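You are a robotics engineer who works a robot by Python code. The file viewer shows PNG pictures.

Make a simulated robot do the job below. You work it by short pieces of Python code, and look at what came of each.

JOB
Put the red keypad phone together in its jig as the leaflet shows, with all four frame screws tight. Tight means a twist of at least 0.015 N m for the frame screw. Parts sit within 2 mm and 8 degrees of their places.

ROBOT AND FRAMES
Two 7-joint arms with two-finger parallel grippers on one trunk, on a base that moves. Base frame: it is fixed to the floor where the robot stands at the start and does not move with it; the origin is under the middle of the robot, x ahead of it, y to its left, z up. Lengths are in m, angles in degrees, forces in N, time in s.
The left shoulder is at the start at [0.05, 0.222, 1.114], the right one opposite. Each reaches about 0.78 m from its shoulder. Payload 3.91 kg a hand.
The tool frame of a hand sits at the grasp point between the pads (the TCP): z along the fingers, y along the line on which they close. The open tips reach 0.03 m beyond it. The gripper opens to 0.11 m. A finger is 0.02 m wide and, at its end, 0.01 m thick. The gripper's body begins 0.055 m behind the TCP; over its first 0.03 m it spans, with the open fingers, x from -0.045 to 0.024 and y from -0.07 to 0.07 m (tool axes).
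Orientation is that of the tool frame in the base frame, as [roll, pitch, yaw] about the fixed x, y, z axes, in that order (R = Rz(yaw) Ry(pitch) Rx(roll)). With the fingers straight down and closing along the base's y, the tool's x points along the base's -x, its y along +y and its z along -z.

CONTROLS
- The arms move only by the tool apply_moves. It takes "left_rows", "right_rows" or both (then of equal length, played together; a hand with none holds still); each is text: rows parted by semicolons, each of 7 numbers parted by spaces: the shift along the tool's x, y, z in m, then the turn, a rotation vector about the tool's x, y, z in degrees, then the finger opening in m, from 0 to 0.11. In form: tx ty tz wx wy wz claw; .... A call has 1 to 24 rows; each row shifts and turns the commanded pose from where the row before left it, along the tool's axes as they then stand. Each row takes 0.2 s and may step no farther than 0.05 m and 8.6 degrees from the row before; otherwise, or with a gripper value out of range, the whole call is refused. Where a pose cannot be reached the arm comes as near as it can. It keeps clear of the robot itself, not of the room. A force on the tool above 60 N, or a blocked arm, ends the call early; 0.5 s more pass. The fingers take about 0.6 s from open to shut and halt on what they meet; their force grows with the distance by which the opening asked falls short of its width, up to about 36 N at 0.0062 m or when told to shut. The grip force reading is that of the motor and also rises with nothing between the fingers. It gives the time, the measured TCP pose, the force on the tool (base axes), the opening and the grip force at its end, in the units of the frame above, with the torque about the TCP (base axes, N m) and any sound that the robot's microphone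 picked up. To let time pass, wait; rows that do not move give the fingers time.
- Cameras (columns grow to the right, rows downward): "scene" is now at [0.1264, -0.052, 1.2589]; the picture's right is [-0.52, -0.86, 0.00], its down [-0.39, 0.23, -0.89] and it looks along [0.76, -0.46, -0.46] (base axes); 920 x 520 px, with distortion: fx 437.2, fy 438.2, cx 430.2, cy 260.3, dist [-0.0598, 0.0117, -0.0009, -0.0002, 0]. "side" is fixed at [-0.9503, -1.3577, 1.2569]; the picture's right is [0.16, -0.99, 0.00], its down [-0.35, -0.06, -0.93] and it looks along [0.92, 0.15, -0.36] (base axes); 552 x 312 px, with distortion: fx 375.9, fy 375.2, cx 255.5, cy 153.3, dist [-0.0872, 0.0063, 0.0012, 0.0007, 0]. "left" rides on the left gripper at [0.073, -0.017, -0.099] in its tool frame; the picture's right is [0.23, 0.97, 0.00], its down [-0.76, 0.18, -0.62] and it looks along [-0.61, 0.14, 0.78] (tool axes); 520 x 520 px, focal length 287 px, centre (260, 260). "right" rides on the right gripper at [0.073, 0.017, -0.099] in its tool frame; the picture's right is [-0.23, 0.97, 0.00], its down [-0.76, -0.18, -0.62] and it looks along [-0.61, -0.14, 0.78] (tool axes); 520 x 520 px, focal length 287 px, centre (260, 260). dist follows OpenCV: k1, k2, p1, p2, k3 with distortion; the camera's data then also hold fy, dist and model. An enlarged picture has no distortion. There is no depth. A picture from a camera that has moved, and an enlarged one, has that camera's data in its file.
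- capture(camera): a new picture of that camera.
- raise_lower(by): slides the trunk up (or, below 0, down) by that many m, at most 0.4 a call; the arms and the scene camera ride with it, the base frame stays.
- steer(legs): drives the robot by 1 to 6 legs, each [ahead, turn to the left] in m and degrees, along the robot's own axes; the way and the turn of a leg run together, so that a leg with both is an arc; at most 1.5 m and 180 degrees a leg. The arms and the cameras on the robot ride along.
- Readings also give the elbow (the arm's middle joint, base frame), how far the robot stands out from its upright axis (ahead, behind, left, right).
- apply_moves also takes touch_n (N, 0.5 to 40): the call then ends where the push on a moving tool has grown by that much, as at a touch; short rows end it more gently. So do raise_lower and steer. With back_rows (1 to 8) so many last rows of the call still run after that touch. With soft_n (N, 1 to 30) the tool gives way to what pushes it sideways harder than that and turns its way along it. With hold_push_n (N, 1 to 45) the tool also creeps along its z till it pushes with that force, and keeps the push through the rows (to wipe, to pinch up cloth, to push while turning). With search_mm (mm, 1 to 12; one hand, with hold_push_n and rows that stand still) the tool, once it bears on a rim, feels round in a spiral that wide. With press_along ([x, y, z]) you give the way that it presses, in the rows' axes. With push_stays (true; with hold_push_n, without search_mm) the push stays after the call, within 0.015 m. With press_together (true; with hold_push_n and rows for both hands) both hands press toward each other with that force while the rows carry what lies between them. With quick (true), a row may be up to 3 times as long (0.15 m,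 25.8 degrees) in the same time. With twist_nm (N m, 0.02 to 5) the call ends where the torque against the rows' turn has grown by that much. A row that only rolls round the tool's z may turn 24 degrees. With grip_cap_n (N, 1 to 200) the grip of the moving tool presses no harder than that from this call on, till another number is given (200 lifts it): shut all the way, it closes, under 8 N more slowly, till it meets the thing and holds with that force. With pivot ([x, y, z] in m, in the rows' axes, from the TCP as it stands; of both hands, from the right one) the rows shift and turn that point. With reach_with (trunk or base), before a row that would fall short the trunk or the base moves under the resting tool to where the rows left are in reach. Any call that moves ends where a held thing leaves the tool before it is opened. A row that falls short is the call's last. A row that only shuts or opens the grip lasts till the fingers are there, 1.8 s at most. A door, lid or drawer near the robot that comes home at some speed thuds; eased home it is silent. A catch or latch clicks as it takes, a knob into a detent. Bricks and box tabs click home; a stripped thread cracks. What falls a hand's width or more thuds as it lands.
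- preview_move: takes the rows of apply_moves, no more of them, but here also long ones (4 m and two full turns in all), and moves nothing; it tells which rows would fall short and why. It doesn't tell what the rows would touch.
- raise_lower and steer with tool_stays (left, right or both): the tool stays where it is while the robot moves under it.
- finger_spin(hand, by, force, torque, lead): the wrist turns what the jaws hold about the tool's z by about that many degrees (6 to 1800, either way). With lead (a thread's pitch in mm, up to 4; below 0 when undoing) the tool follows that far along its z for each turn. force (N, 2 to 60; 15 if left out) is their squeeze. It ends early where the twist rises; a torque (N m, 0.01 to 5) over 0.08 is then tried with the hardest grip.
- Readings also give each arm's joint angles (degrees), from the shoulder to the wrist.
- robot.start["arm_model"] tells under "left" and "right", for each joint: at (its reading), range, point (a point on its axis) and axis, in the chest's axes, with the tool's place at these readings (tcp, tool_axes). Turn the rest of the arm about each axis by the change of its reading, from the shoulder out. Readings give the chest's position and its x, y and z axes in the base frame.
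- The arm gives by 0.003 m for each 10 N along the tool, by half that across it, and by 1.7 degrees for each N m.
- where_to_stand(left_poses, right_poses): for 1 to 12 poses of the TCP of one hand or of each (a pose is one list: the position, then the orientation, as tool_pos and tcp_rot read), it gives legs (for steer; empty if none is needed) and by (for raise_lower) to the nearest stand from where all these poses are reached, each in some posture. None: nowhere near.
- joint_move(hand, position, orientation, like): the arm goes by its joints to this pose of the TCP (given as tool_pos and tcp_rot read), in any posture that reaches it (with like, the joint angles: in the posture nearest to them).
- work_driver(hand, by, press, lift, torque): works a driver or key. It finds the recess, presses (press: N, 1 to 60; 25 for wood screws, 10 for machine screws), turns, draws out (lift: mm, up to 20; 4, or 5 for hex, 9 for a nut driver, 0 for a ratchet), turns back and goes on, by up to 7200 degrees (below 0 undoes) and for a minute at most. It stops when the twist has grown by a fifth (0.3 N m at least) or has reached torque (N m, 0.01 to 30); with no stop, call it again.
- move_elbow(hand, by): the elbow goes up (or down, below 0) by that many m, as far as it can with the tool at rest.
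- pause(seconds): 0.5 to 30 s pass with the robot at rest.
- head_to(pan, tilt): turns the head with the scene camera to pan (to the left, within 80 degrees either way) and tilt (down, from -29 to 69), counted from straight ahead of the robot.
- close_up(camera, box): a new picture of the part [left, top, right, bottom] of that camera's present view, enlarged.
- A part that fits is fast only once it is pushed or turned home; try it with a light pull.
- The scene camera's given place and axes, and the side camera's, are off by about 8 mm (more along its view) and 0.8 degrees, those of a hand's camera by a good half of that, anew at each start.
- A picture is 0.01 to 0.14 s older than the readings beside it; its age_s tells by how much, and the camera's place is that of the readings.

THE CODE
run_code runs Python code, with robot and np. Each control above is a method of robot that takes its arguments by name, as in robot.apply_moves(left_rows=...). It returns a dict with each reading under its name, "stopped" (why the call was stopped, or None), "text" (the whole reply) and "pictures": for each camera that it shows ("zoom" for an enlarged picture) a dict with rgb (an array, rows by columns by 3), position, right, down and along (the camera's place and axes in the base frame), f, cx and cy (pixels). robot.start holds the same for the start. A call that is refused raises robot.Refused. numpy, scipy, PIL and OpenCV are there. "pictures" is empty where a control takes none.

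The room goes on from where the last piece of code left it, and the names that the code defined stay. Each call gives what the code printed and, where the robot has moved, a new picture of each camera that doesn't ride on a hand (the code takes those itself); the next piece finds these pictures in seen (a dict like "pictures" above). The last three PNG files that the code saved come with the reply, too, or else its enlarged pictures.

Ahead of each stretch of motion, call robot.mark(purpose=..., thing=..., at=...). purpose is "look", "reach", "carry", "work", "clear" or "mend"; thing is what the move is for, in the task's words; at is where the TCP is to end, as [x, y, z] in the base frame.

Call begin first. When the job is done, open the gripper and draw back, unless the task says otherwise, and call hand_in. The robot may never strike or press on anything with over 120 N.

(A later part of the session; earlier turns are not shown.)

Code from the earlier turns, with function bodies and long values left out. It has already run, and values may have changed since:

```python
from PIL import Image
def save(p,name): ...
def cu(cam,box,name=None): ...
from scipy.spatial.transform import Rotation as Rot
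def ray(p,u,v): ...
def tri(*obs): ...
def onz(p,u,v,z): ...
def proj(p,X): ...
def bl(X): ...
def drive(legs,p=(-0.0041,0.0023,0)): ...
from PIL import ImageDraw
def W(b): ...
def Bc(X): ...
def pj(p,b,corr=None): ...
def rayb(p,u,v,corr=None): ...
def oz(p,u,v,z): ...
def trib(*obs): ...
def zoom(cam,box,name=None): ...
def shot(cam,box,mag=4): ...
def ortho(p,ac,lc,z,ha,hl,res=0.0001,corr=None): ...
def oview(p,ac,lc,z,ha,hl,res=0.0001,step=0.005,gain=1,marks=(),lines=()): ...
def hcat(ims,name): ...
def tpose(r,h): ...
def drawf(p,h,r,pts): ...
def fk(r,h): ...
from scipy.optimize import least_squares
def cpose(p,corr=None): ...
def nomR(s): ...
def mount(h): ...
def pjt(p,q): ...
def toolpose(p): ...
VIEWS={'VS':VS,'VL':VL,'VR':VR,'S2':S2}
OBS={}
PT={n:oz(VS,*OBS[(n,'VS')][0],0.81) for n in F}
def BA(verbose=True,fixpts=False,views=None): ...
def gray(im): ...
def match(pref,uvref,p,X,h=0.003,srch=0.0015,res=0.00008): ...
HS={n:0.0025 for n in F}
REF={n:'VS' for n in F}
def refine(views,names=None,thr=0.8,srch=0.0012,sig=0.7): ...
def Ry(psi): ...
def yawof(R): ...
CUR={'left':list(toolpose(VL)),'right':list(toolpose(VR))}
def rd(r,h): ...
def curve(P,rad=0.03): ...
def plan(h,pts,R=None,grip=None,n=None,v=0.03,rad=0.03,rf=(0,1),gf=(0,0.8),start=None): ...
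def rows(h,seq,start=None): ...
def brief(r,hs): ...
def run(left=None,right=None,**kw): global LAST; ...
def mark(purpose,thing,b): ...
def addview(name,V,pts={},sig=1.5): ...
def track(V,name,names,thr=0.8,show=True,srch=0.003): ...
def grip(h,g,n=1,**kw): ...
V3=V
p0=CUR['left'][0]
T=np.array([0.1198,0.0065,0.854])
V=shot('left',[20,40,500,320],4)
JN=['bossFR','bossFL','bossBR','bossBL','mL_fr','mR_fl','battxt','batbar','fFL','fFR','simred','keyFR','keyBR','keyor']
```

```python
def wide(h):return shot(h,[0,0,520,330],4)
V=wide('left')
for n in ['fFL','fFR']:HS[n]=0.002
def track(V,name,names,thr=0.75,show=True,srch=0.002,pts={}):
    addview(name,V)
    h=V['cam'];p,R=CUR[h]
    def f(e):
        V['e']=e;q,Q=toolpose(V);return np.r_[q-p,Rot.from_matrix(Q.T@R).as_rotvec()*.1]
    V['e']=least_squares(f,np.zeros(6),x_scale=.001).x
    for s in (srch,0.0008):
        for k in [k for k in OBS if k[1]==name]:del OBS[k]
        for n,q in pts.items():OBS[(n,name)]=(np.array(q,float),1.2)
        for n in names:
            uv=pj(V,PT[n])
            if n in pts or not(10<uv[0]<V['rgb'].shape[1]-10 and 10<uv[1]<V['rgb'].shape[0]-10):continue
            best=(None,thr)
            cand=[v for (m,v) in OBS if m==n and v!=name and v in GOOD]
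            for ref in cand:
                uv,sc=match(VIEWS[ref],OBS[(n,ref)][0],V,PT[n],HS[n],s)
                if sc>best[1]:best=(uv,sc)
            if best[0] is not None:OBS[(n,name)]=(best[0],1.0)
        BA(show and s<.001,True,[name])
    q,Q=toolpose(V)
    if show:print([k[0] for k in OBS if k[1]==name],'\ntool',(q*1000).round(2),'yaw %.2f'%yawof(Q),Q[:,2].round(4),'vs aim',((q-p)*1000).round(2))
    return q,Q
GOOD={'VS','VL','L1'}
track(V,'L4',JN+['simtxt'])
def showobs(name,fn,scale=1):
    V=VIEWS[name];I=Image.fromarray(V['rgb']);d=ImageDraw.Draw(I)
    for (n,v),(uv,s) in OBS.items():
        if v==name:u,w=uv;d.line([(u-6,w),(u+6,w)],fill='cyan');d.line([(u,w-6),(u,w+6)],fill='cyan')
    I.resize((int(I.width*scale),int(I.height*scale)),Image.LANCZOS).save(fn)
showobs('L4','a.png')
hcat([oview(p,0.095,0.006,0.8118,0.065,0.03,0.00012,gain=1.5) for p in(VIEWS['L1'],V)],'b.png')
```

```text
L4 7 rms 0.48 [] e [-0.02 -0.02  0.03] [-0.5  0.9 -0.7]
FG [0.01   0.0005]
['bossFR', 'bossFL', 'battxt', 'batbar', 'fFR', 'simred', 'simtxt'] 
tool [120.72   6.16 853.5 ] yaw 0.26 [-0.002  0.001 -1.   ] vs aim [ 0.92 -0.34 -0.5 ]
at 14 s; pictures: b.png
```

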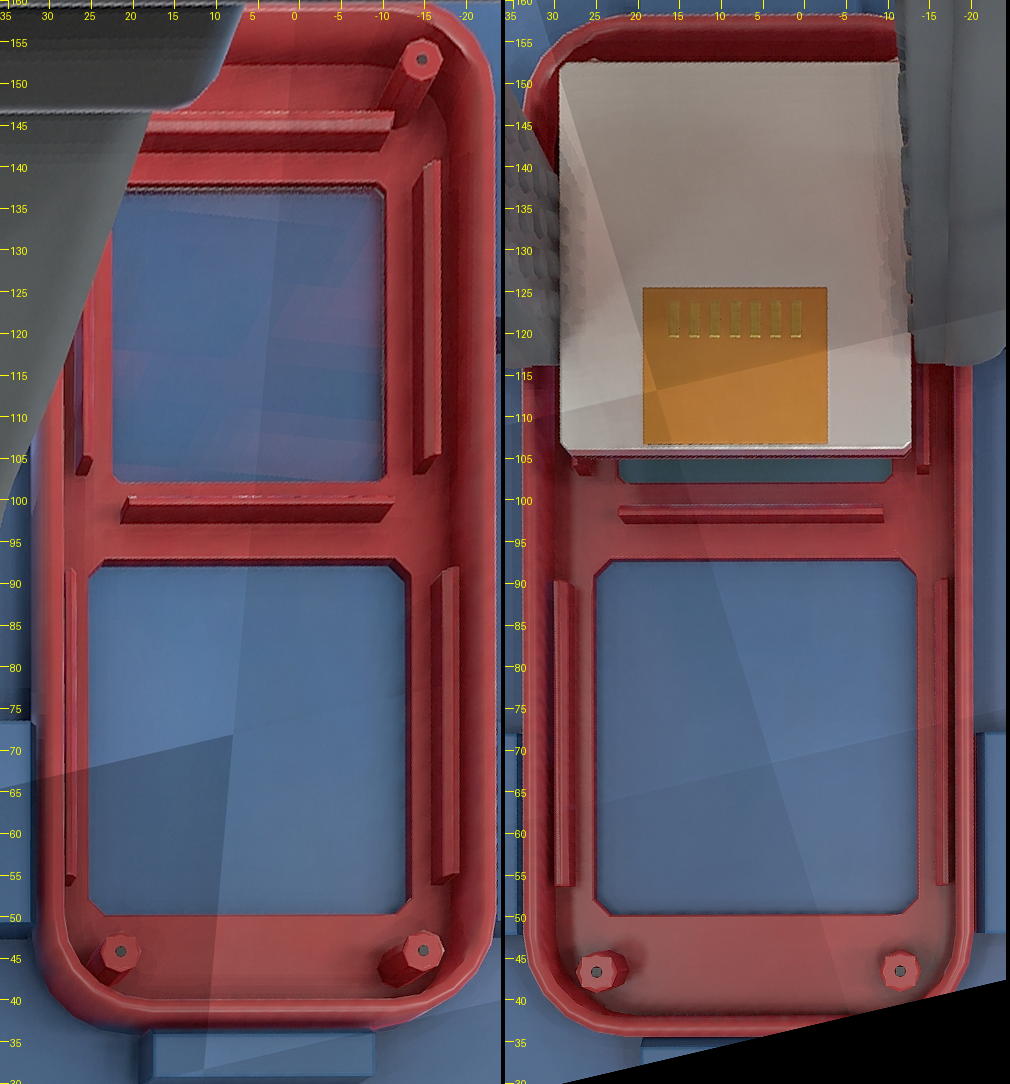

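```python
def rect(ac,lc,ha,hl,yaw=0):
    c,s=np.cos(np.radians(yaw)),np.sin(np.radians(yaw))
    return [(ac+c*x-s*y,lc+s*x+c*y) for x,y in((ha,hl),(ha,-hl),(-ha,-hl),(-ha,hl),(ha,hl))]
q,Q=toolpose(V)
# flex mark in the hand, before and now
def intool(V,b):
    q,Q=toolpose(V);return Q.T@(np.array(b)-q)
def fromtool(V,t):
    q,Q=toolpose(V);return q+Q@np.array(t)
dc=intool(V3,[0.0557,0.09565,0.8135]);X=fromtool(V,dc);print(dc,X)
I1=oview(V,0.120,0.006,X[2],0.03,0.027,0.00008,lines=[rect(X[0],X[1],.021,.019,0.25)])
CUR['left']=[q,Q]
T=np.array([0.12015,0.00615,0])-(Ry(0.05)@dc);T[2]=0.8479;print(T)
r=run(left=plan('left',[T],Ry(0.05),n=3))
V=wide('left');track(V,'L5',JN+['simtxt'])
X=fromtool(V,dc);print(X)
hcat([I1,oview(V,0.120,0.006,X[2],0.03,0.027,0.00008,lines=[rect(0.12015,0.00615,.021,.019,0.05)])],'a.png')
zoom('scene',[420,295,520,360],'b.png')
```

```text
[-0.0003 -0.0003  0.0276] [0.121  0.0059 0.8259]
[0.1198 0.0065 0.8479]
left t 14.9 pos [119.7   7.7 849.4] yaw -0.3 z [ 0.004  0.002 -1.   ] F [0.0, 0.3, -0.1]  w 0.0374 gf 9.8
stopped None ["left joints allow a turn about the tool's z of: [230.0, -120.0]"] [0.3623, -0.2979, -21.4] [0.3651, -0.2988, 1.1148]
L5 8 rms 0.58 [] e [-0.02  0.03  0.04] [-0.5  0.3 -0.2]
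FG [0.01   0.0005]
['bossFR', 'bossFL', 'bossBL', 'battxt', 'batbar', 'fFR', 'simred', 'simtxt'] 
tool [119.33   6.9  848.79] yaw -0.25 [-0.0006 -0.0003 -1.    ] vs aim [-0.5   0.43  0.89]
[0.1196 0.0066 0.8212]
at 15 s; pictures: scene, side, a.png, b.png
```

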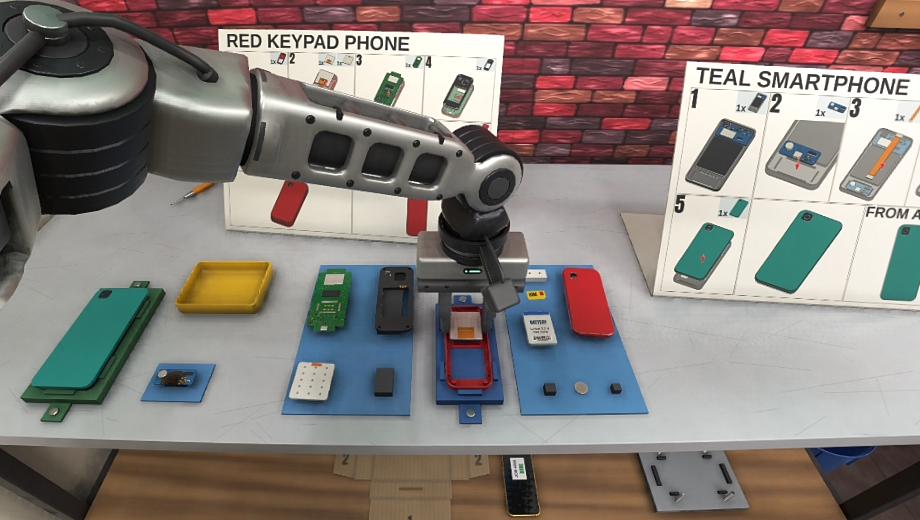

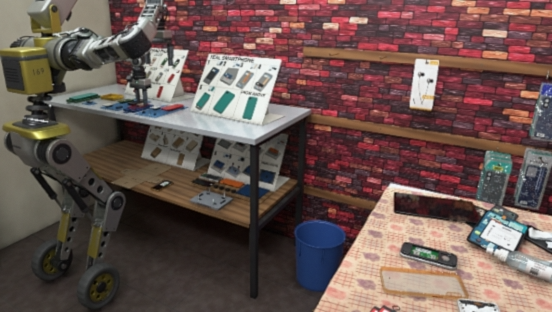

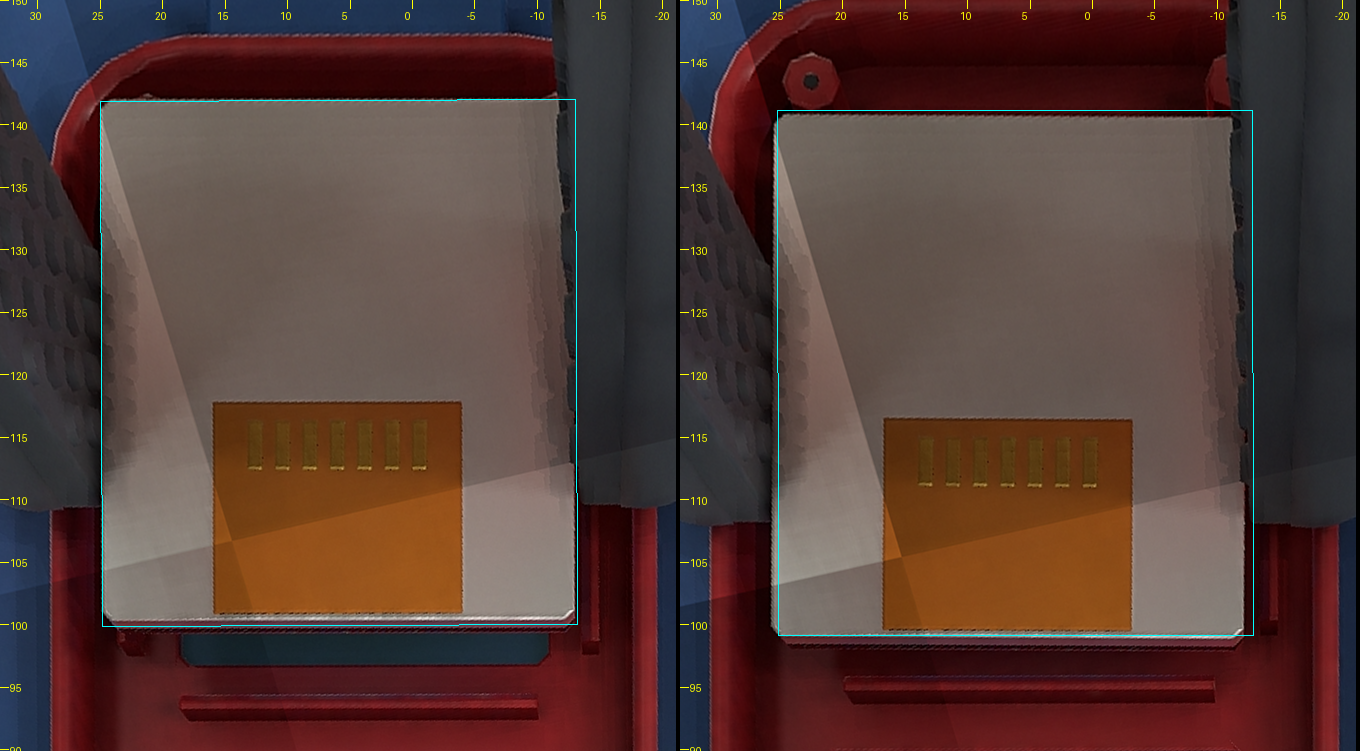

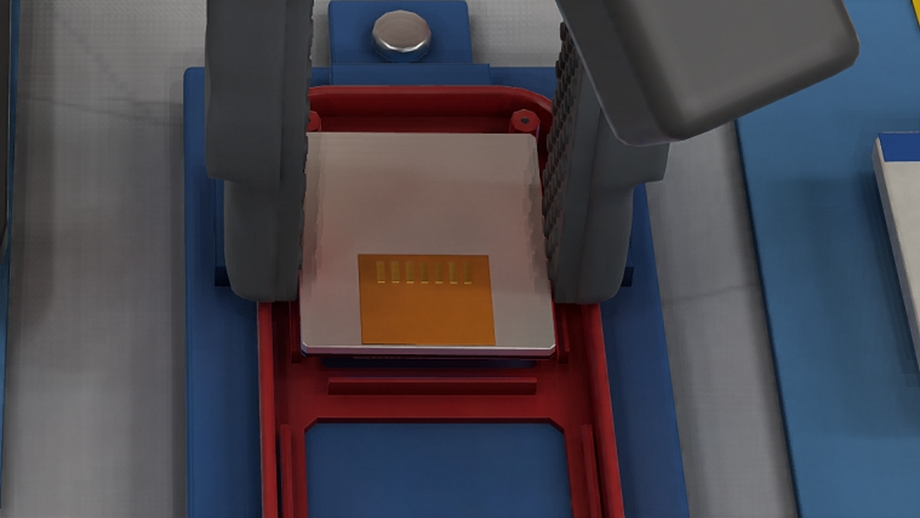

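```python
CUR['left']=list(toolpose(V))
r=run(left=plan('left',[T],Ry(0.05),n=2))
V=wide('left');track(V,'L6',JN+['simtxt'])
X=fromtool(V,dc);print(X)
oview(V,0.120,0.006,X[2],0.03,0.027,0.00008,lines=[rect(0.12015,0.00615,.021,.019,0.05)]).save('a.png')
```

```text
left t 15.6 pos [119.6   7.6 849.4] yaw 0.1 z [ 0.002  0.    -1.   ] F [-0.1, -0.2, 2.9]  w 0.0374 gf 10.0
stopped None ["left joints allow a turn about the tool's z of: [240.0, -120.0]"] [0.3623, -0.2979, -21.4] [0.3649, -0.2987, 1.1148]
L6 7 rms 0.81 [] e [ 0.02 -0.08  0.1 ] [-0.1  0.9  0.1]
FG [0.01   0.0005]
['bossFR', 'bossFL', 'bossBL', 'battxt', 'batbar', 'simred', 'simtxt'] 
tool [119.28   6.96 849.02] yaw -0.03 [-0.0002  0.0002 -1.    ] vs aim [-0.55  0.49  1.12]
[0.1196 0.0066 0.8214]
at 16 s; pictures: scene, side, a.png
```

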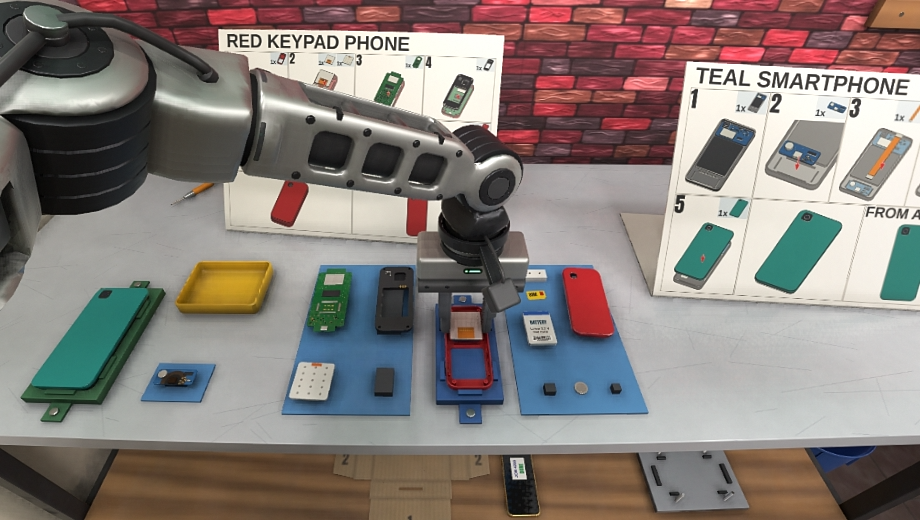

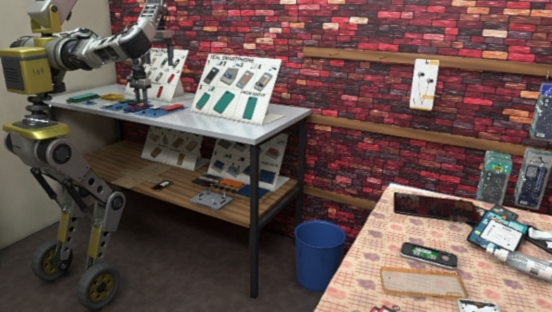

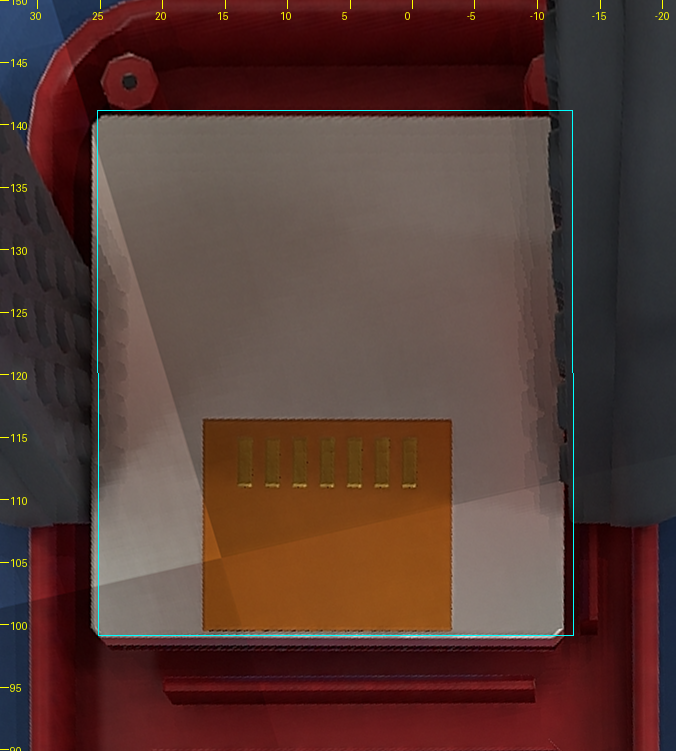

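```python
r=run(left=plan('left',[CUR['left'][0]+[0.0002,0,0.0017]],n=2))
V=wide('left');track(V,'L7',JN+['simtxt'])
X=fromtool(V,dc);print(X)
oview(V,0.120,0.006,X[2],0.03,0.027,0.00008,lines=[rect(0.12015,0.00615,.021,.019,0.05)]).save('a.png')
```

```text
left t 16.3 pos [119.9   7.3 849.4] yaw 0.1 z [-0.  0. -1.] F [-0.3, -0.3, 0.4]  w 0.0374 gf 9.1
stopped None ["left joints allow a turn about the tool's z of: [240.0, -120.0]"] [0.3623, -0.2979, -21.4] [0.3651, -0.2987, 1.1147]
L7 8 rms 0.66 [] e [ 0.02 -0.02 -0.02] [-0.3  0.8  0.3]
FG [0.01   0.0005]
['bossFR', 'bossFL', 'bossBL', 'battxt', 'batbar', 'fFR', 'simred', 'simtxt'] 
tool [119.51   6.58 848.86] yaw 0.14 [-0.0008 -0.0002 -1.    ] vs aim [-0.52  0.11 -0.74]
[0.1198 0.0063 0.8213]
at 16 s; pictures: scene, side, a.png
```

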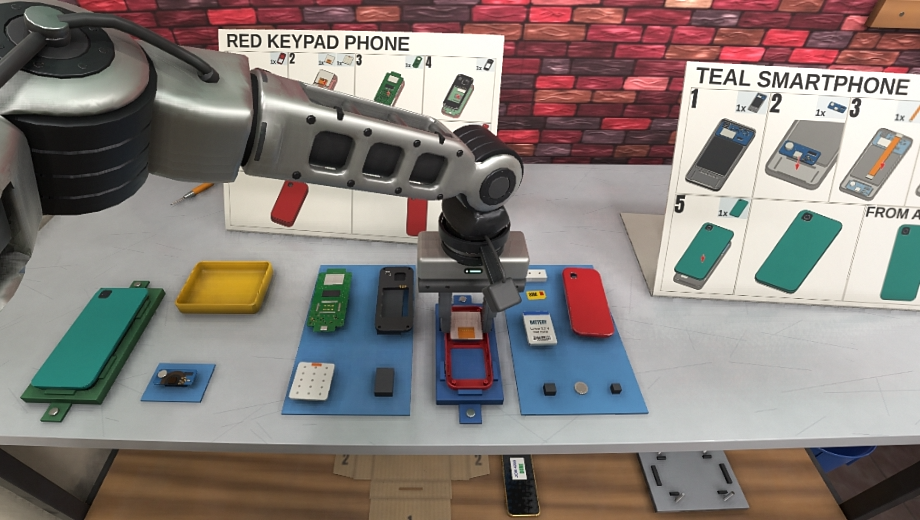

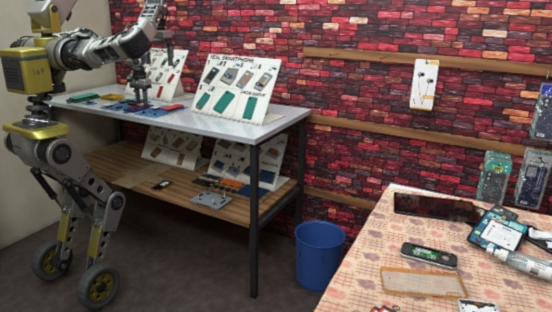

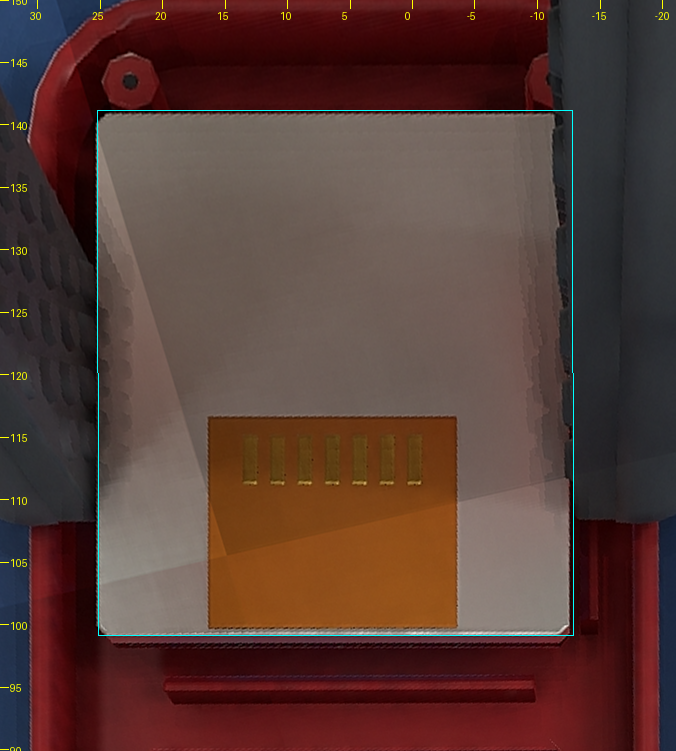

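```python
mark('clear','display',CUR['left'][0]+[0,0,.02])
r=grip('left',0.047)
V=wide('left');CUR['left'][0]+=[-.0005,0,-.0007];track(V,'L8',JN+['simtxt'])
oview(V,0.120,0.006,0.8153,0.035,0.027,0.00008,lines=[rect(0.12015,0.00615,.021,.019,0.05)]).save('a.png')
zoom('scene',[420,295,520,360],'b.png')
```

```text
left t 16.9 pos [119.9   7.3 849.4] yaw 0.2 z [ 0.002  0.    -1.   ] F [0.2, 0.3, -0.3] [-0.14, 0.22, -0.09] w 0.0474 gf 0.1
stopped None ["left joints allow a turn about the tool's z of: [240.0, -120.0]"] [0.3623, -0.2979, -21.4] [0.3651, -0.2988, 1.1148]
L8 8 rms 0.75 [] e [ 0.01  0.01 -0.02] [-0.3  0.8  0.2]
FG [0.01   0.0005]
['bossFR', 'bossFL', 'bossBR', 'bossBL', 'battxt', 'batbar', 'simred', 'simtxt'] 
tool [119.54   6.64 848.95] yaw 0.17 [-0.0005  0.0002 -1.    ] vs aim [0.   0.16 0.05]
at 17 s; pictures: scene, side, a.png, b.png
```

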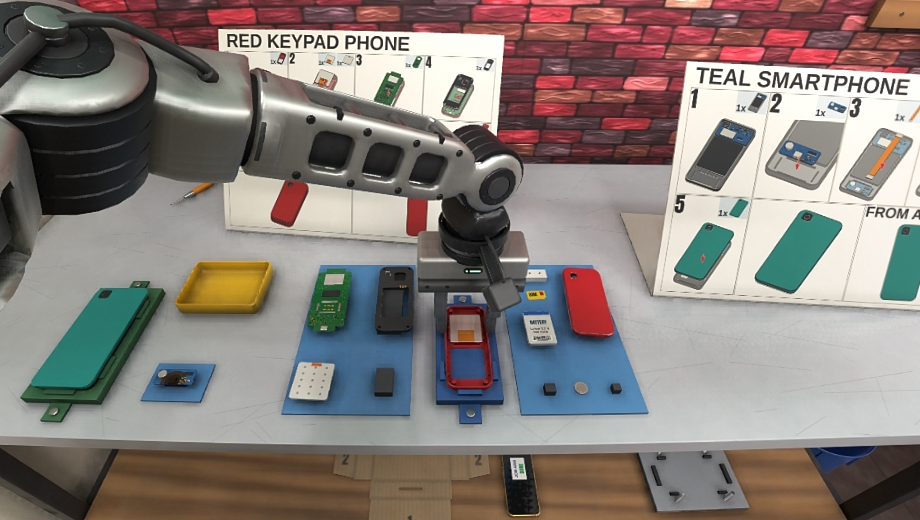

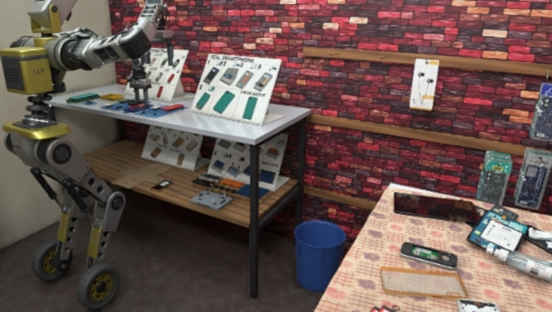

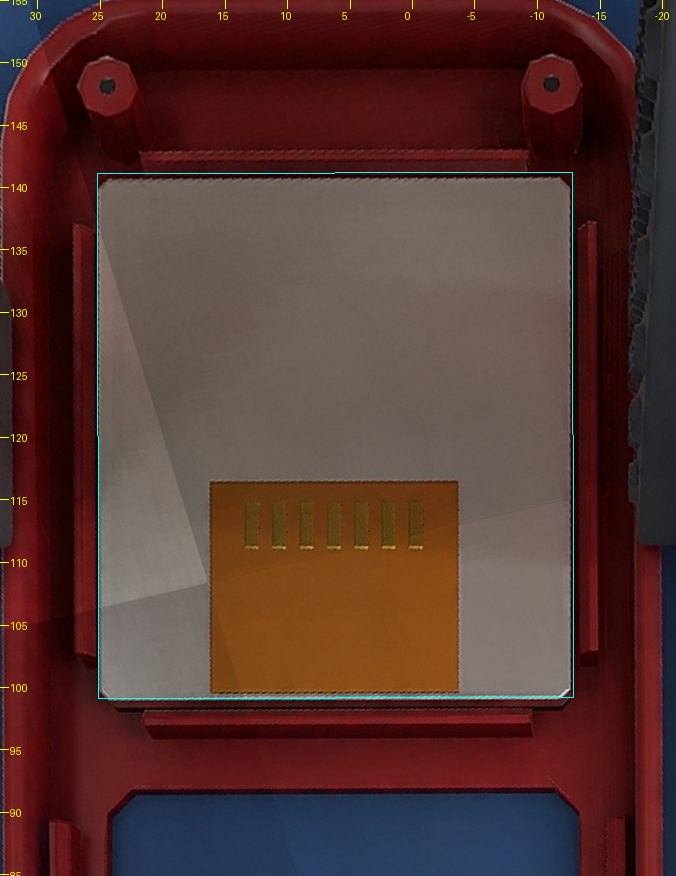

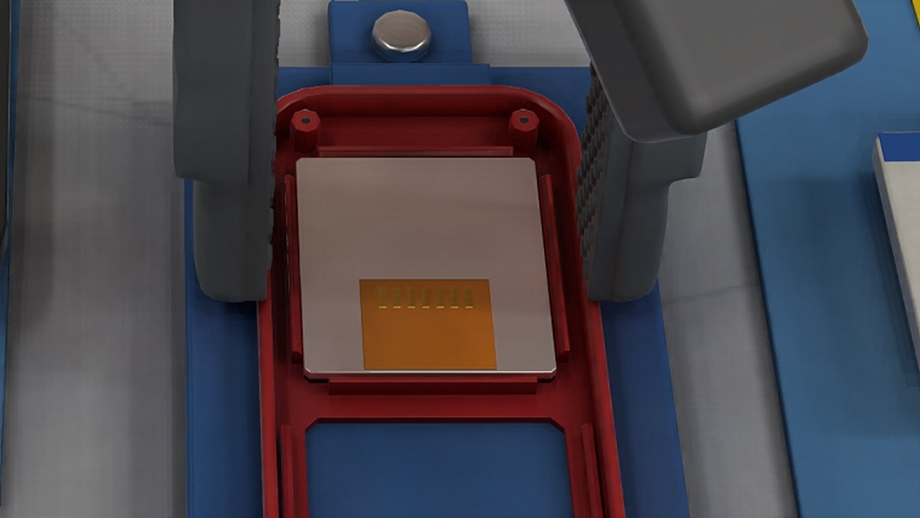

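```python
CUR['left']=list(toolpose(V));p0=CUR['left'][0]
T=np.array([0.0460,0.18035,0.8418])
mark('reach','keypad',T)
r=run(left=plan('left',[p0+[0,0,0.025],T+[0,0,0.032],T],Ry(-2.3),0.053,v=0.028,rad=0.018,gf=(0.1,0.7),rf=(0.1,0.8)))
V=wide('left');KN=['keyFL','keyFR','keyBR','keyBL','keyor','mL_fl','mL_fr','fFL','fFR','pads','bossFL','bossFR']
track(V,'L9',KN)
Image.fromarray(V['rgb'][500:1250,600:1600]).save('a.png')
oview(V,0.046,0.18,0.814,0.035,0.035,0.0001,lines=[rect(0.046,0.18035,.023,.021,-2.3)]).save('b.png')
```

```text
left t 19.4 pos [ 48.1 181.  843.1] yaw -2.3 z [ 0.002  0.003 -1.   ] F [0.7, 0.3, 0.0]  w 0.0533 gf 0.1
stopped None ["left joints allow a turn about the tool's z of: [240.0, -110.0]"] [0.3623, -0.2979, -21.4] [0.3652, -0.2992, 1.1132]
L9 7 rms 0.61 [] e [-0.01 -0.01  0.1 ] [-0.7 -1.3 -0. ]
FG [0.01   0.0005]
['keyFL', 'keyFR', 'keyBR', 'keyBL', 'keyor', 'mL_fl', 'mL_fr'] 
tool [ 46.49 179.91 841.75] yaw -2.29 [-0.0008  0.0041 -1.    ] vs aim [ 0.49 -0.44 -0.05]
at 19 s; pictures: scene, side, a.png, b.png
```

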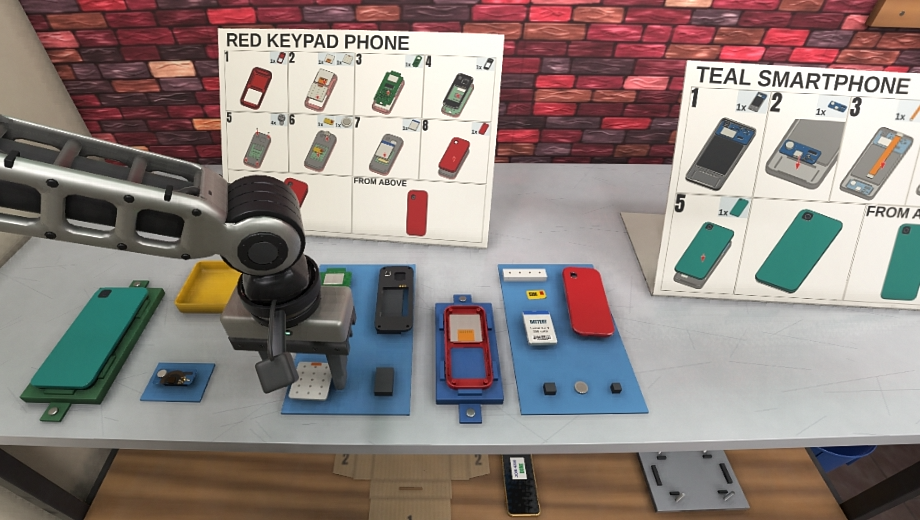

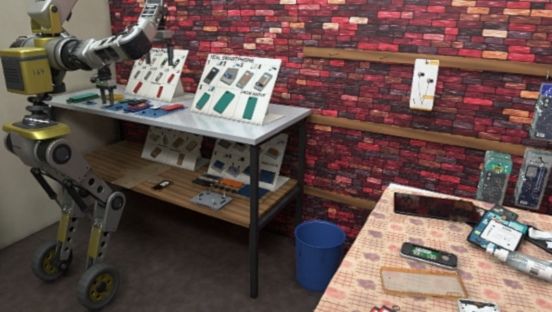

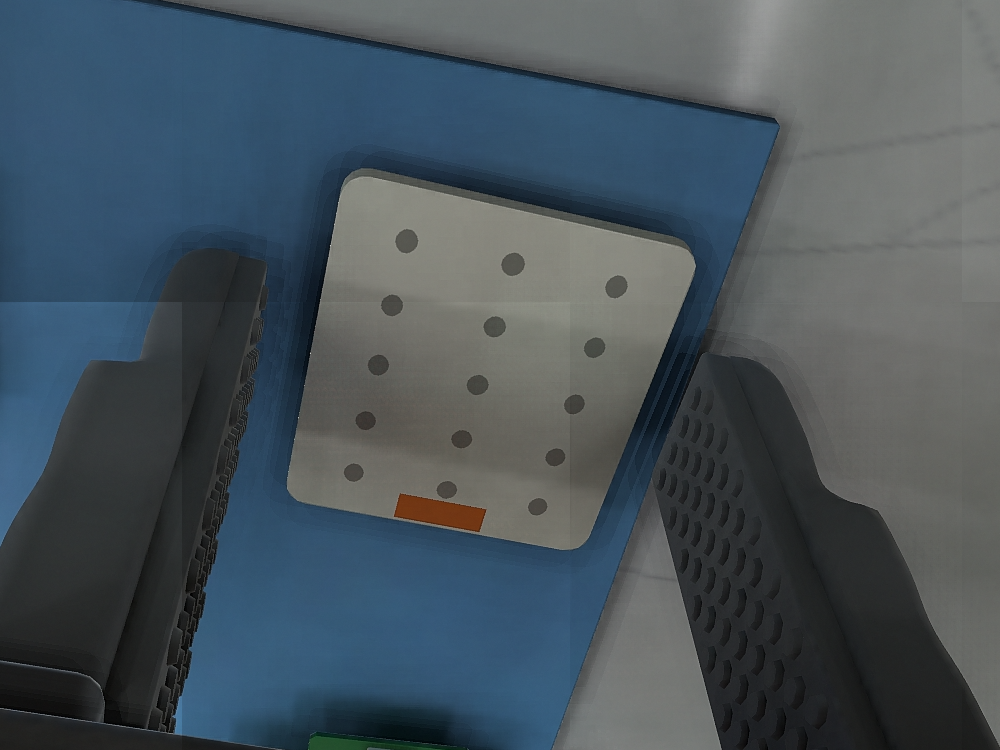

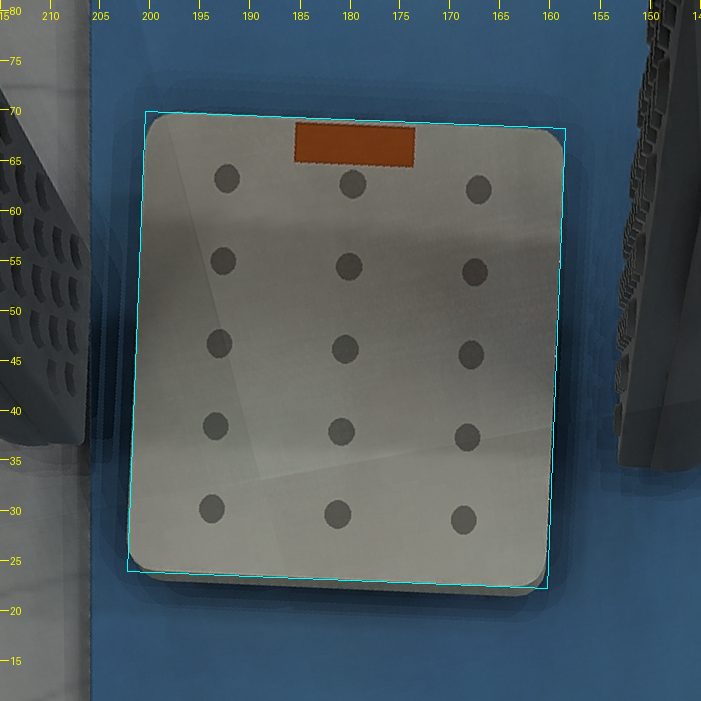

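```python
CUR['left']=list(toolpose(V))
r=grip('left',0.0,grip_cap_n=10)
V=wide('left');track(V,'L10',['mL_fl','mL_fr','keyFL','keyFR','keyBR','keyBL','keyor'],show=False)
def locate(V,names,refv,Rt=None,z=None,srch=0.003,show=True):
    "planar shift and turn of a part from its mapped place; Rt: (yaw, shift) guess; z: height change"
    P=np.array([PT[n] for n in names]);Q=[];K=[]
    for n,X in zip(names,P):
        uv,s=match(VIEWS[refv],OBS[(n,refv)][0],V,X,HS[n],srch)
        if s>0.75:Q.append(oz(V,*uv,X[2]));K.append(oz(VIEWS[refv],*OBS[(n,refv)][0],X[2]))
    Q=np.array(Q)[:,:2];K=np.array(K)[:,:2];a=K-K.mean(0);b=Q-Q.mean(0)
    yaw=np.degrees(np.arctan2((a[:,0]*b[:,1]-a[:,1]*b[:,0]).sum(),(a*b).sum()))
    if show:print(len(Q),'shift',((Q.mean(0)-K.mean(0))*1000).round(2),'turn %.2f'%yaw)
    return Q.mean(0)-K.mean(0),yaw
V['e']=VIEWS['L9']['e']*0;track(V,'L10',['mL_fl','mL_fr'])
d,y=locate(V,['keyFL','keyFR','keyBR','keyBL','keyor'],'L9')
kc=intool(V,[0.04605+d[0],0.18045+d[1],0.814]);kyaw=-2.35+y-yawof(toolpose(V)[1]);print(kc,kyaw)
VK=V
p0=CUR['left'][0];Rk=Ry(0.05-kyaw)
T=np.array([0.07165,0.0061,0])-Rk@kc;T[2]=0.8535
mark('carry','keypad',T-[0,0,.0043])
r=run(left=plan('left',[p0+[0,0,0.026],T+[0,0,0.013],T],Rk,v=0.028,rad=0.02,rf=(0.1,0.8)))
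V=wide('left');JN=['bossFR','bossFL','bossBR','bossBL','mL_fr','mR_fl','battxt','batbar','fFL','fFR','simred','simtxt'];track(V,'L11',JN)
X=fromtool(V,kc);print(X)
oview(V,0.072,0.006,X[2],0.04,0.032,0.0001,lines=[rect(0.07165,0.0061,.023,.021,0.05)]).save('a.png')
Image.fromarray(V['rgb'][::2,::2]).save('b.png')
```

```text
left t 20.5 pos [ 47.7 181.4 843. ] yaw -2.3 z [ 0.002  0.003 -1.   ] F [-0.5, 0.2, -1.1] [0.13, 0.05, -0.15] w 0.0415 gf 9.7
stopped None ["left joints allow a turn about the tool's z of: [240.0, -110.0]"] [0.3623, -0.2979, -21.4] [0.3652, -0.2991, 1.1132]
L10 2 rms 0.72 [] e [ 0.01 -0.04  0.08] [-0.6 -1.3 -0.1]
FG [0.01   0.0005]
['mL_fl', 'mL_fr'] 
tool [ 46.09 180.42 841.58] yaw -2.30 [-0.0005  0.0035 -1.    ] vs aim [-0.4   0.51 -0.17]
5 shift [ 0.07 -0.01] turn 0.30
[-0.     -0.0001  0.0276] 0.24500674181261362
left t 22.7 pos [ 69.8   6.7 854.6] yaw -0.5 z [ 0.003 -0.002 -1.   ] F [0.0, 0.0, -0.3]  w 0.0415 gf 9.2
stopped None ["left joints allow a turn about the tool's z of: [250.0, -100.0]"] [0.3623, -0.2979, -21.4] [0.3652, -0.2991, 1.113]
L11 8 rms 1.15 [] e [ 0.09 -0.    0.07] [-0.   0.2  0.5]
FG [0.01   0.0005]
['bossFR', 'bossFL', 'bossBR', 'bossBL', 'mL_fr', 'mR_fl', 'battxt', 'batbar'] 
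tool [ 70.39   6.41 855.34] yaw -0.42 [ 0.0018 -0.0023 -1.    ] vs aim [-1.22  0.24  1.84]
[0.0705 0.0063 0.8278]
at 23 s; pictures: scene, side, a.png, b.png
```

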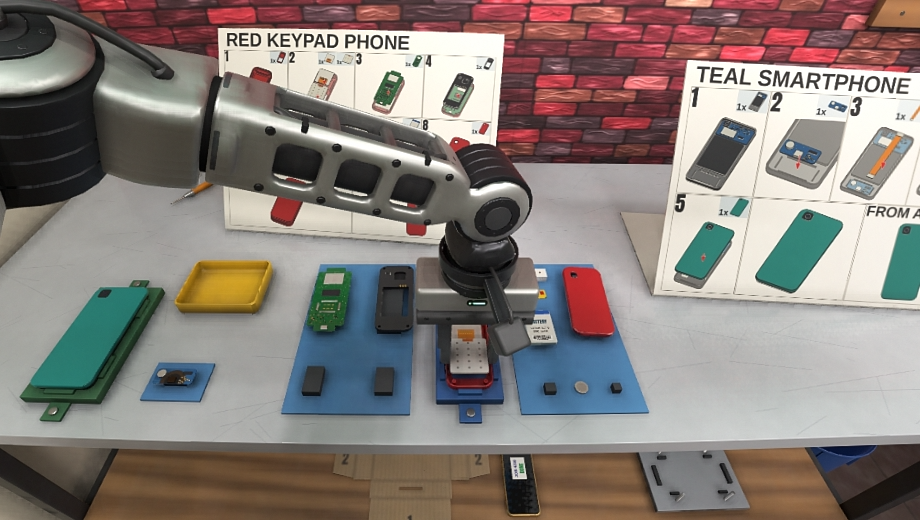

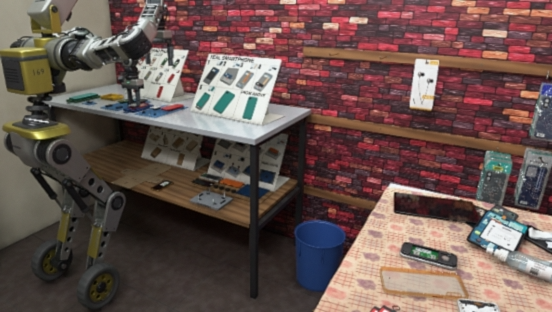

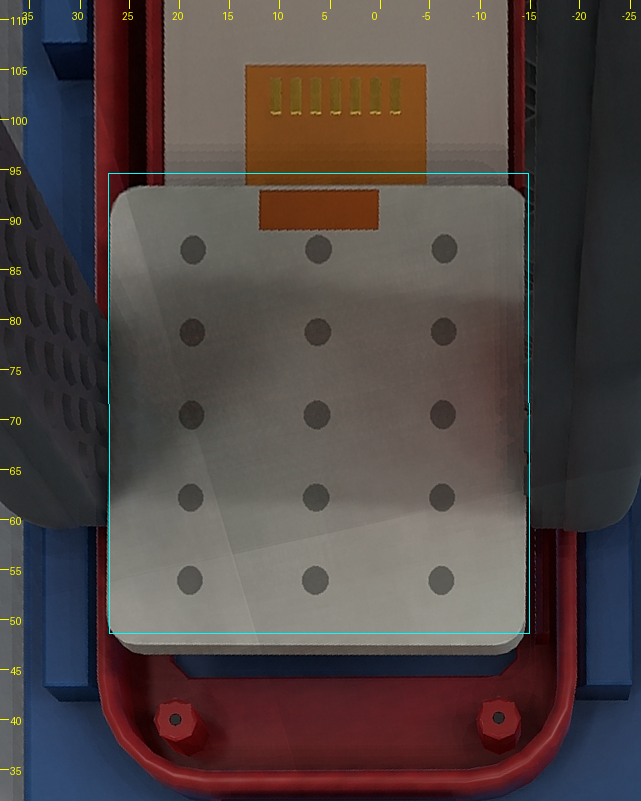

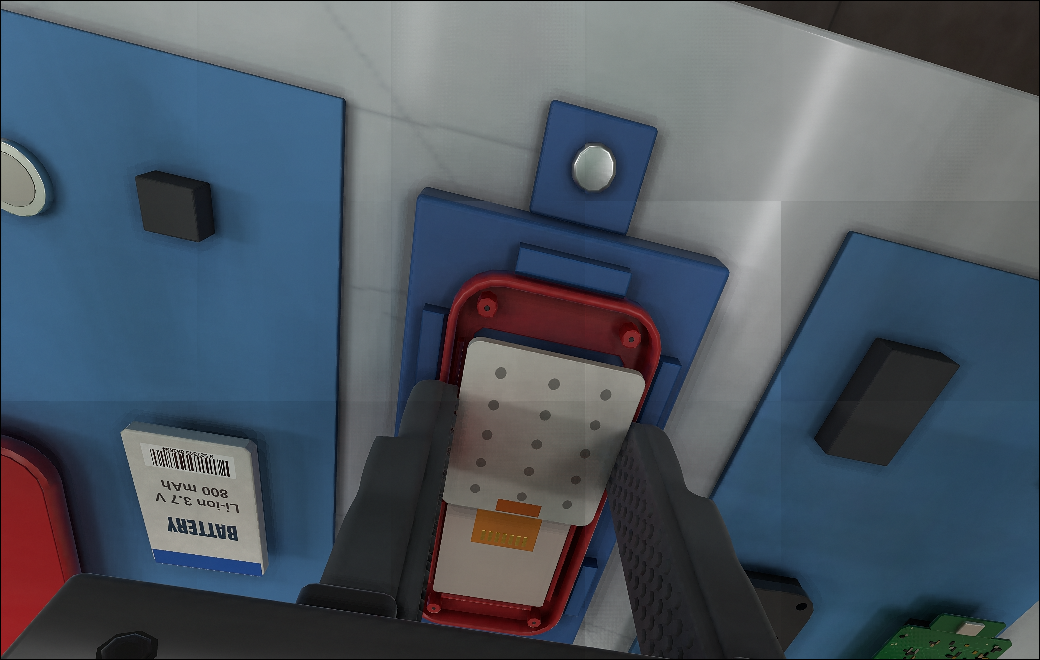

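```python
import time
t0=time.time()
for v in ['L3','L5','L6','L7','L10']:
    for k in [k for k in OBS if k[1]==v]:del OBS[k]
    VIEWS.pop(v)
old={n:PT[n].copy() for n in PT}
BA();print(time.time()-t0)
for n in ['mL_fl','mL_fr','mR_fl','mR_br','bossFL','bossFR','bossBL','bossBR','s1','s4','simred','battxt','batbar','fFL','fFR','fBL','fBR','pads','keyFL']:print(n,(PT[n]*1000).round(2),((PT[n]-old[n])*1000).round(2))
print(toolpose(VIEWS['L8']),toolpose(V))
```

```text
VS 41 rms 0.49 [] e [-0.02 -0.01  0.02] [-0.3  0.2  0.2]
VL 40 rms 0.62 [('flex', np.float64(3.3))] e [-0.03  0.04 -0.06] [0.6 0.5 0.9]
VR 10 rms 0.36 [] e [ 0.01 -0.03  0.  ] [-0.4 -0.2 -0.1]
S2 34 rms 0.54 [] e [ 0.01  0.   -0.02] [ 0.1 -0.5 -0.2]
L1 13 rms 0.64 [] e [ 0.02 -0.01 -0.04] [-0.3 -0.4 -0.5]
L2 8 rms 0.27 [] e [-0.   -0.    0.04] [1.  0.1 0.2]
L4 7 rms 0.28 [] e [-0.02 -0.01  0.01] [-0.4  0.7 -0.8]
L8 8 rms 0.32 [] e [ 0.    0.01 -0.04] [-0.2  0.5  0.1]
L9 7 rms 0.34 [] e [ 0.   -0.01  0.05] [-0.6 -1.4 -0.1]
L11 8 rms 0.59 [] e [ 0.05 -0.    0.04] [ 0.1 -0.1  0.4]
scene [-0.9  -0.23 -0.13] [-6.3 -8.   1.6]
left [0.37 0.07 0.21] [-4.4 -0.3  2.9]
right [ 0.18 -0.3  -0.26] [ 6.1 -1.5 -2. ]
FG [0.01   0.0005]
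3.184669256210327
mL_fl [ 12.85 210.86 799.69] [-0.29 -0.    0.03]
mL_fr [ 13.46  70.86 799.66] [-0.21  0.07  0.03]
mR_fl [ 13.35 -49.   799.65] [-0.18  0.21 -0.  ]
mR_br [ 248.52 -188.68  799.69] [-0.43  0.2   0.02]
bossFL [ 43.25  23.58 817.26] [-0.22  0.07 -0.  ]
bossFR [ 43.35 -10.91 817.27] [-0.23  0.03  0.  ]
bossBL [146.39  23.8  817.28] [-0.32  0.15  0.01]
bossBR [146.55 -11.31 817.29] [-0.29  0.17  0.02]
s1 [220.64 -61.58 809.74] [-0.56  0.17  0.13]
s4 [ 220.76 -103.82  809.74] [-0.55  0.21  0.13]
simred [ 188.71 -102.13  802.34] [-0.61  0.21  0.18]
battxt [128.38 -84.55 815.58] [-0.34  0.13  0.1 ]
batbar [103.77 -85.13 815.6 ] [-0.31  0.12  0.09]
fFL [120.3  111.96 815.18] [-0.27  0.07 -0.08]
fFR [121.06  77.04 815.31] [-0.34  0.07 -0.02]
fBL [223.57 114.52 814.94] [-0.38  0.05 -0.11]
fBR [224.03  79.35 814.99] [-0.39  0.07 -0.09]
pads [155.81 181.71 810.65] [-0.32  0.04 -0.1 ]
keyFL [ 29.96 193.63 813.96] [-0.21  0.11 -0.07]
(array([0.1193, 0.0067, 0.8489]), array([[-1.    , -0.0033, -0.0004],
       [-0.0033,  1.    ,  0.0001],
       [ 0.0004,  0.0001, -1.    ]])) (array([0.0702, 0.0065, 0.8553]), array([[-1.    ,  0.0069,  0.0026],
       [ 0.0069,  1.    , -0.0025],
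       [-0.0026, -0.0025, -1.    ]]))
at 23 s; pictures: none, as the robot has not moved
```

```python
PC=np.array([0.0949,0.00627]);GOOD|={'L4','L8','L9','L11'}
CUR['left']=list(toolpose(V))
T=np.array([0.0714,0.00625,0])-Rk@kc;T[2]=0.8494
r=run(left=plan('left',[T],Rk,n=3))
V=wide('left');track(V,'L12',JN)
X=fromtool(V,kc);print(X)
oview(V,0.072,0.006,X[2],0.04,0.032,0.0001,lines=[rect(0.0714,0.00625,.023,.021,0.05)]).save('a.png')
```

```text
left t 23.6 pos [ 72.1   6.2 851. ] yaw -0.0 z [ 0.005 -0.003 -1.   ] F [0.0, 0.4, -1.1]  w 0.0415 gf 9.4
stopped None ["left joints allow a turn about the tool's z of: [250.0, -100.0]"] [0.3623, -0.2979, -21.4] [0.3652, -0.2991, 1.113]
L12 8 rms 0.54 [] e [0.02 0.01 0.06] [ 0.1 -0.8 -0.4]
FG [0.01   0.0005]
['bossFR', 'bossFL', 'bossBR', 'bossBL', 'mL_fr', 'mR_fl', 'battxt', 'batbar'] 
tool [ 71.27   6.54 849.19] yaw 0.04 [ 0.0014 -0.0047 -1.    ] vs aim [-0.08  0.21 -0.21]
[0.0714 0.0063 0.8216]
at 24 s; pictures: scene, side, a.png
```

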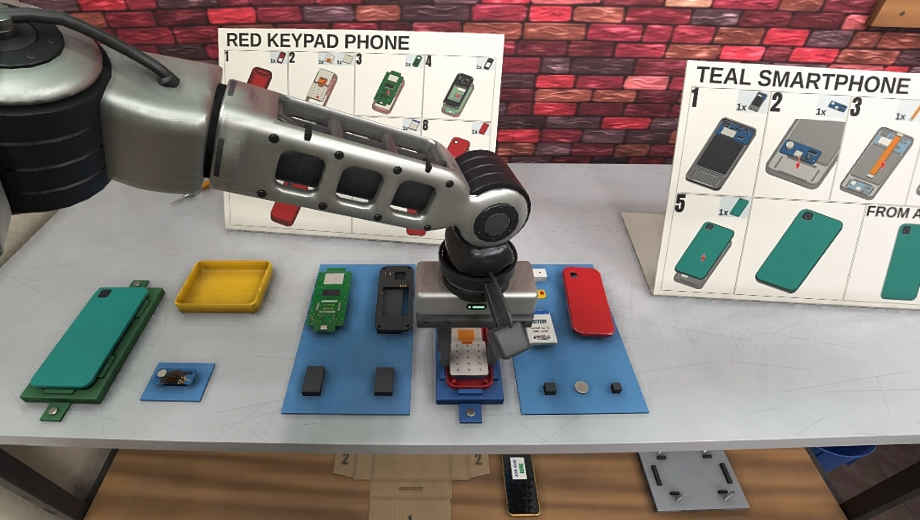

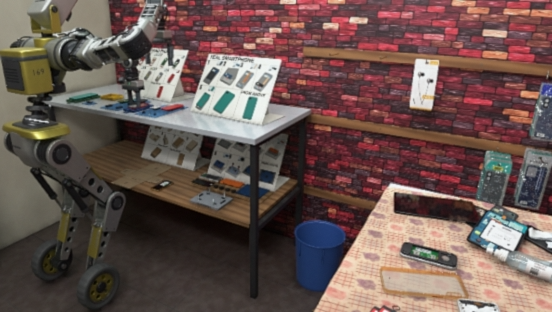

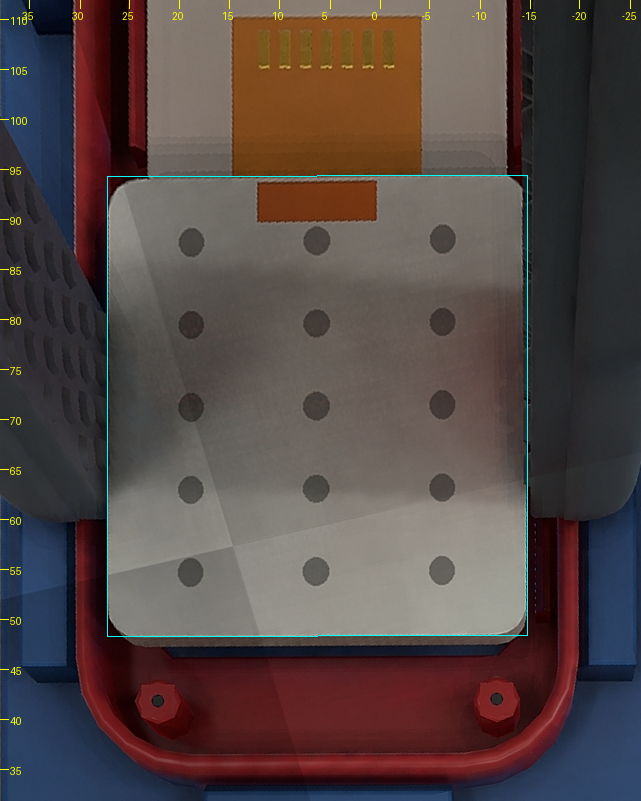

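```python
CUR['left']=list(toolpose(V))
mark('clear','keypad',CUR['left'][0]+[0,0,.02])
r=grip('left',0.051)
V=wide('left');track(V,'L13',JN)
oview(V,0.072,0.006,0.8143,0.04,0.032,0.0001,lines=[rect(0.0714,0.00625,.023,.021,0.05)]).save('a.png')
Image.fromarray(V['rgb'][480:1300,700:1450]).save('b.png')
Z=zoom('scene',[420,335,520,395],'c.png')
```

```text
left t 24.2 pos [ 72.2   6.2 851. ] yaw -0.0 z [ 0.005 -0.003 -1.   ] F [0.5, -0.4, 1.2] [0.13, -0.02, 0.16] w 0.0515 gf 0.0
stopped None ["left joints allow a turn about the tool's z of: [250.0, -100.0]"] [0.3623, -0.2979, -21.4] [0.3652, -0.2991, 1.113]
L13 8 rms 0.52 [] e [0.02 0.   0.06] [ 0.2 -0.8 -0.4]
FG [0.01   0.0005]
['bossFR', 'bossFL', 'bossBR', 'bossBL', 'mL_fr', 'mR_fl', 'battxt', 'batbar'] 
tool [ 71.31   6.5  849.21] yaw 0.05 [ 0.0016 -0.0047 -1.    ] vs aim [ 0.04 -0.03  0.01]
at 24 s; pictures: scene, side, a.png, b.png, c.png
```

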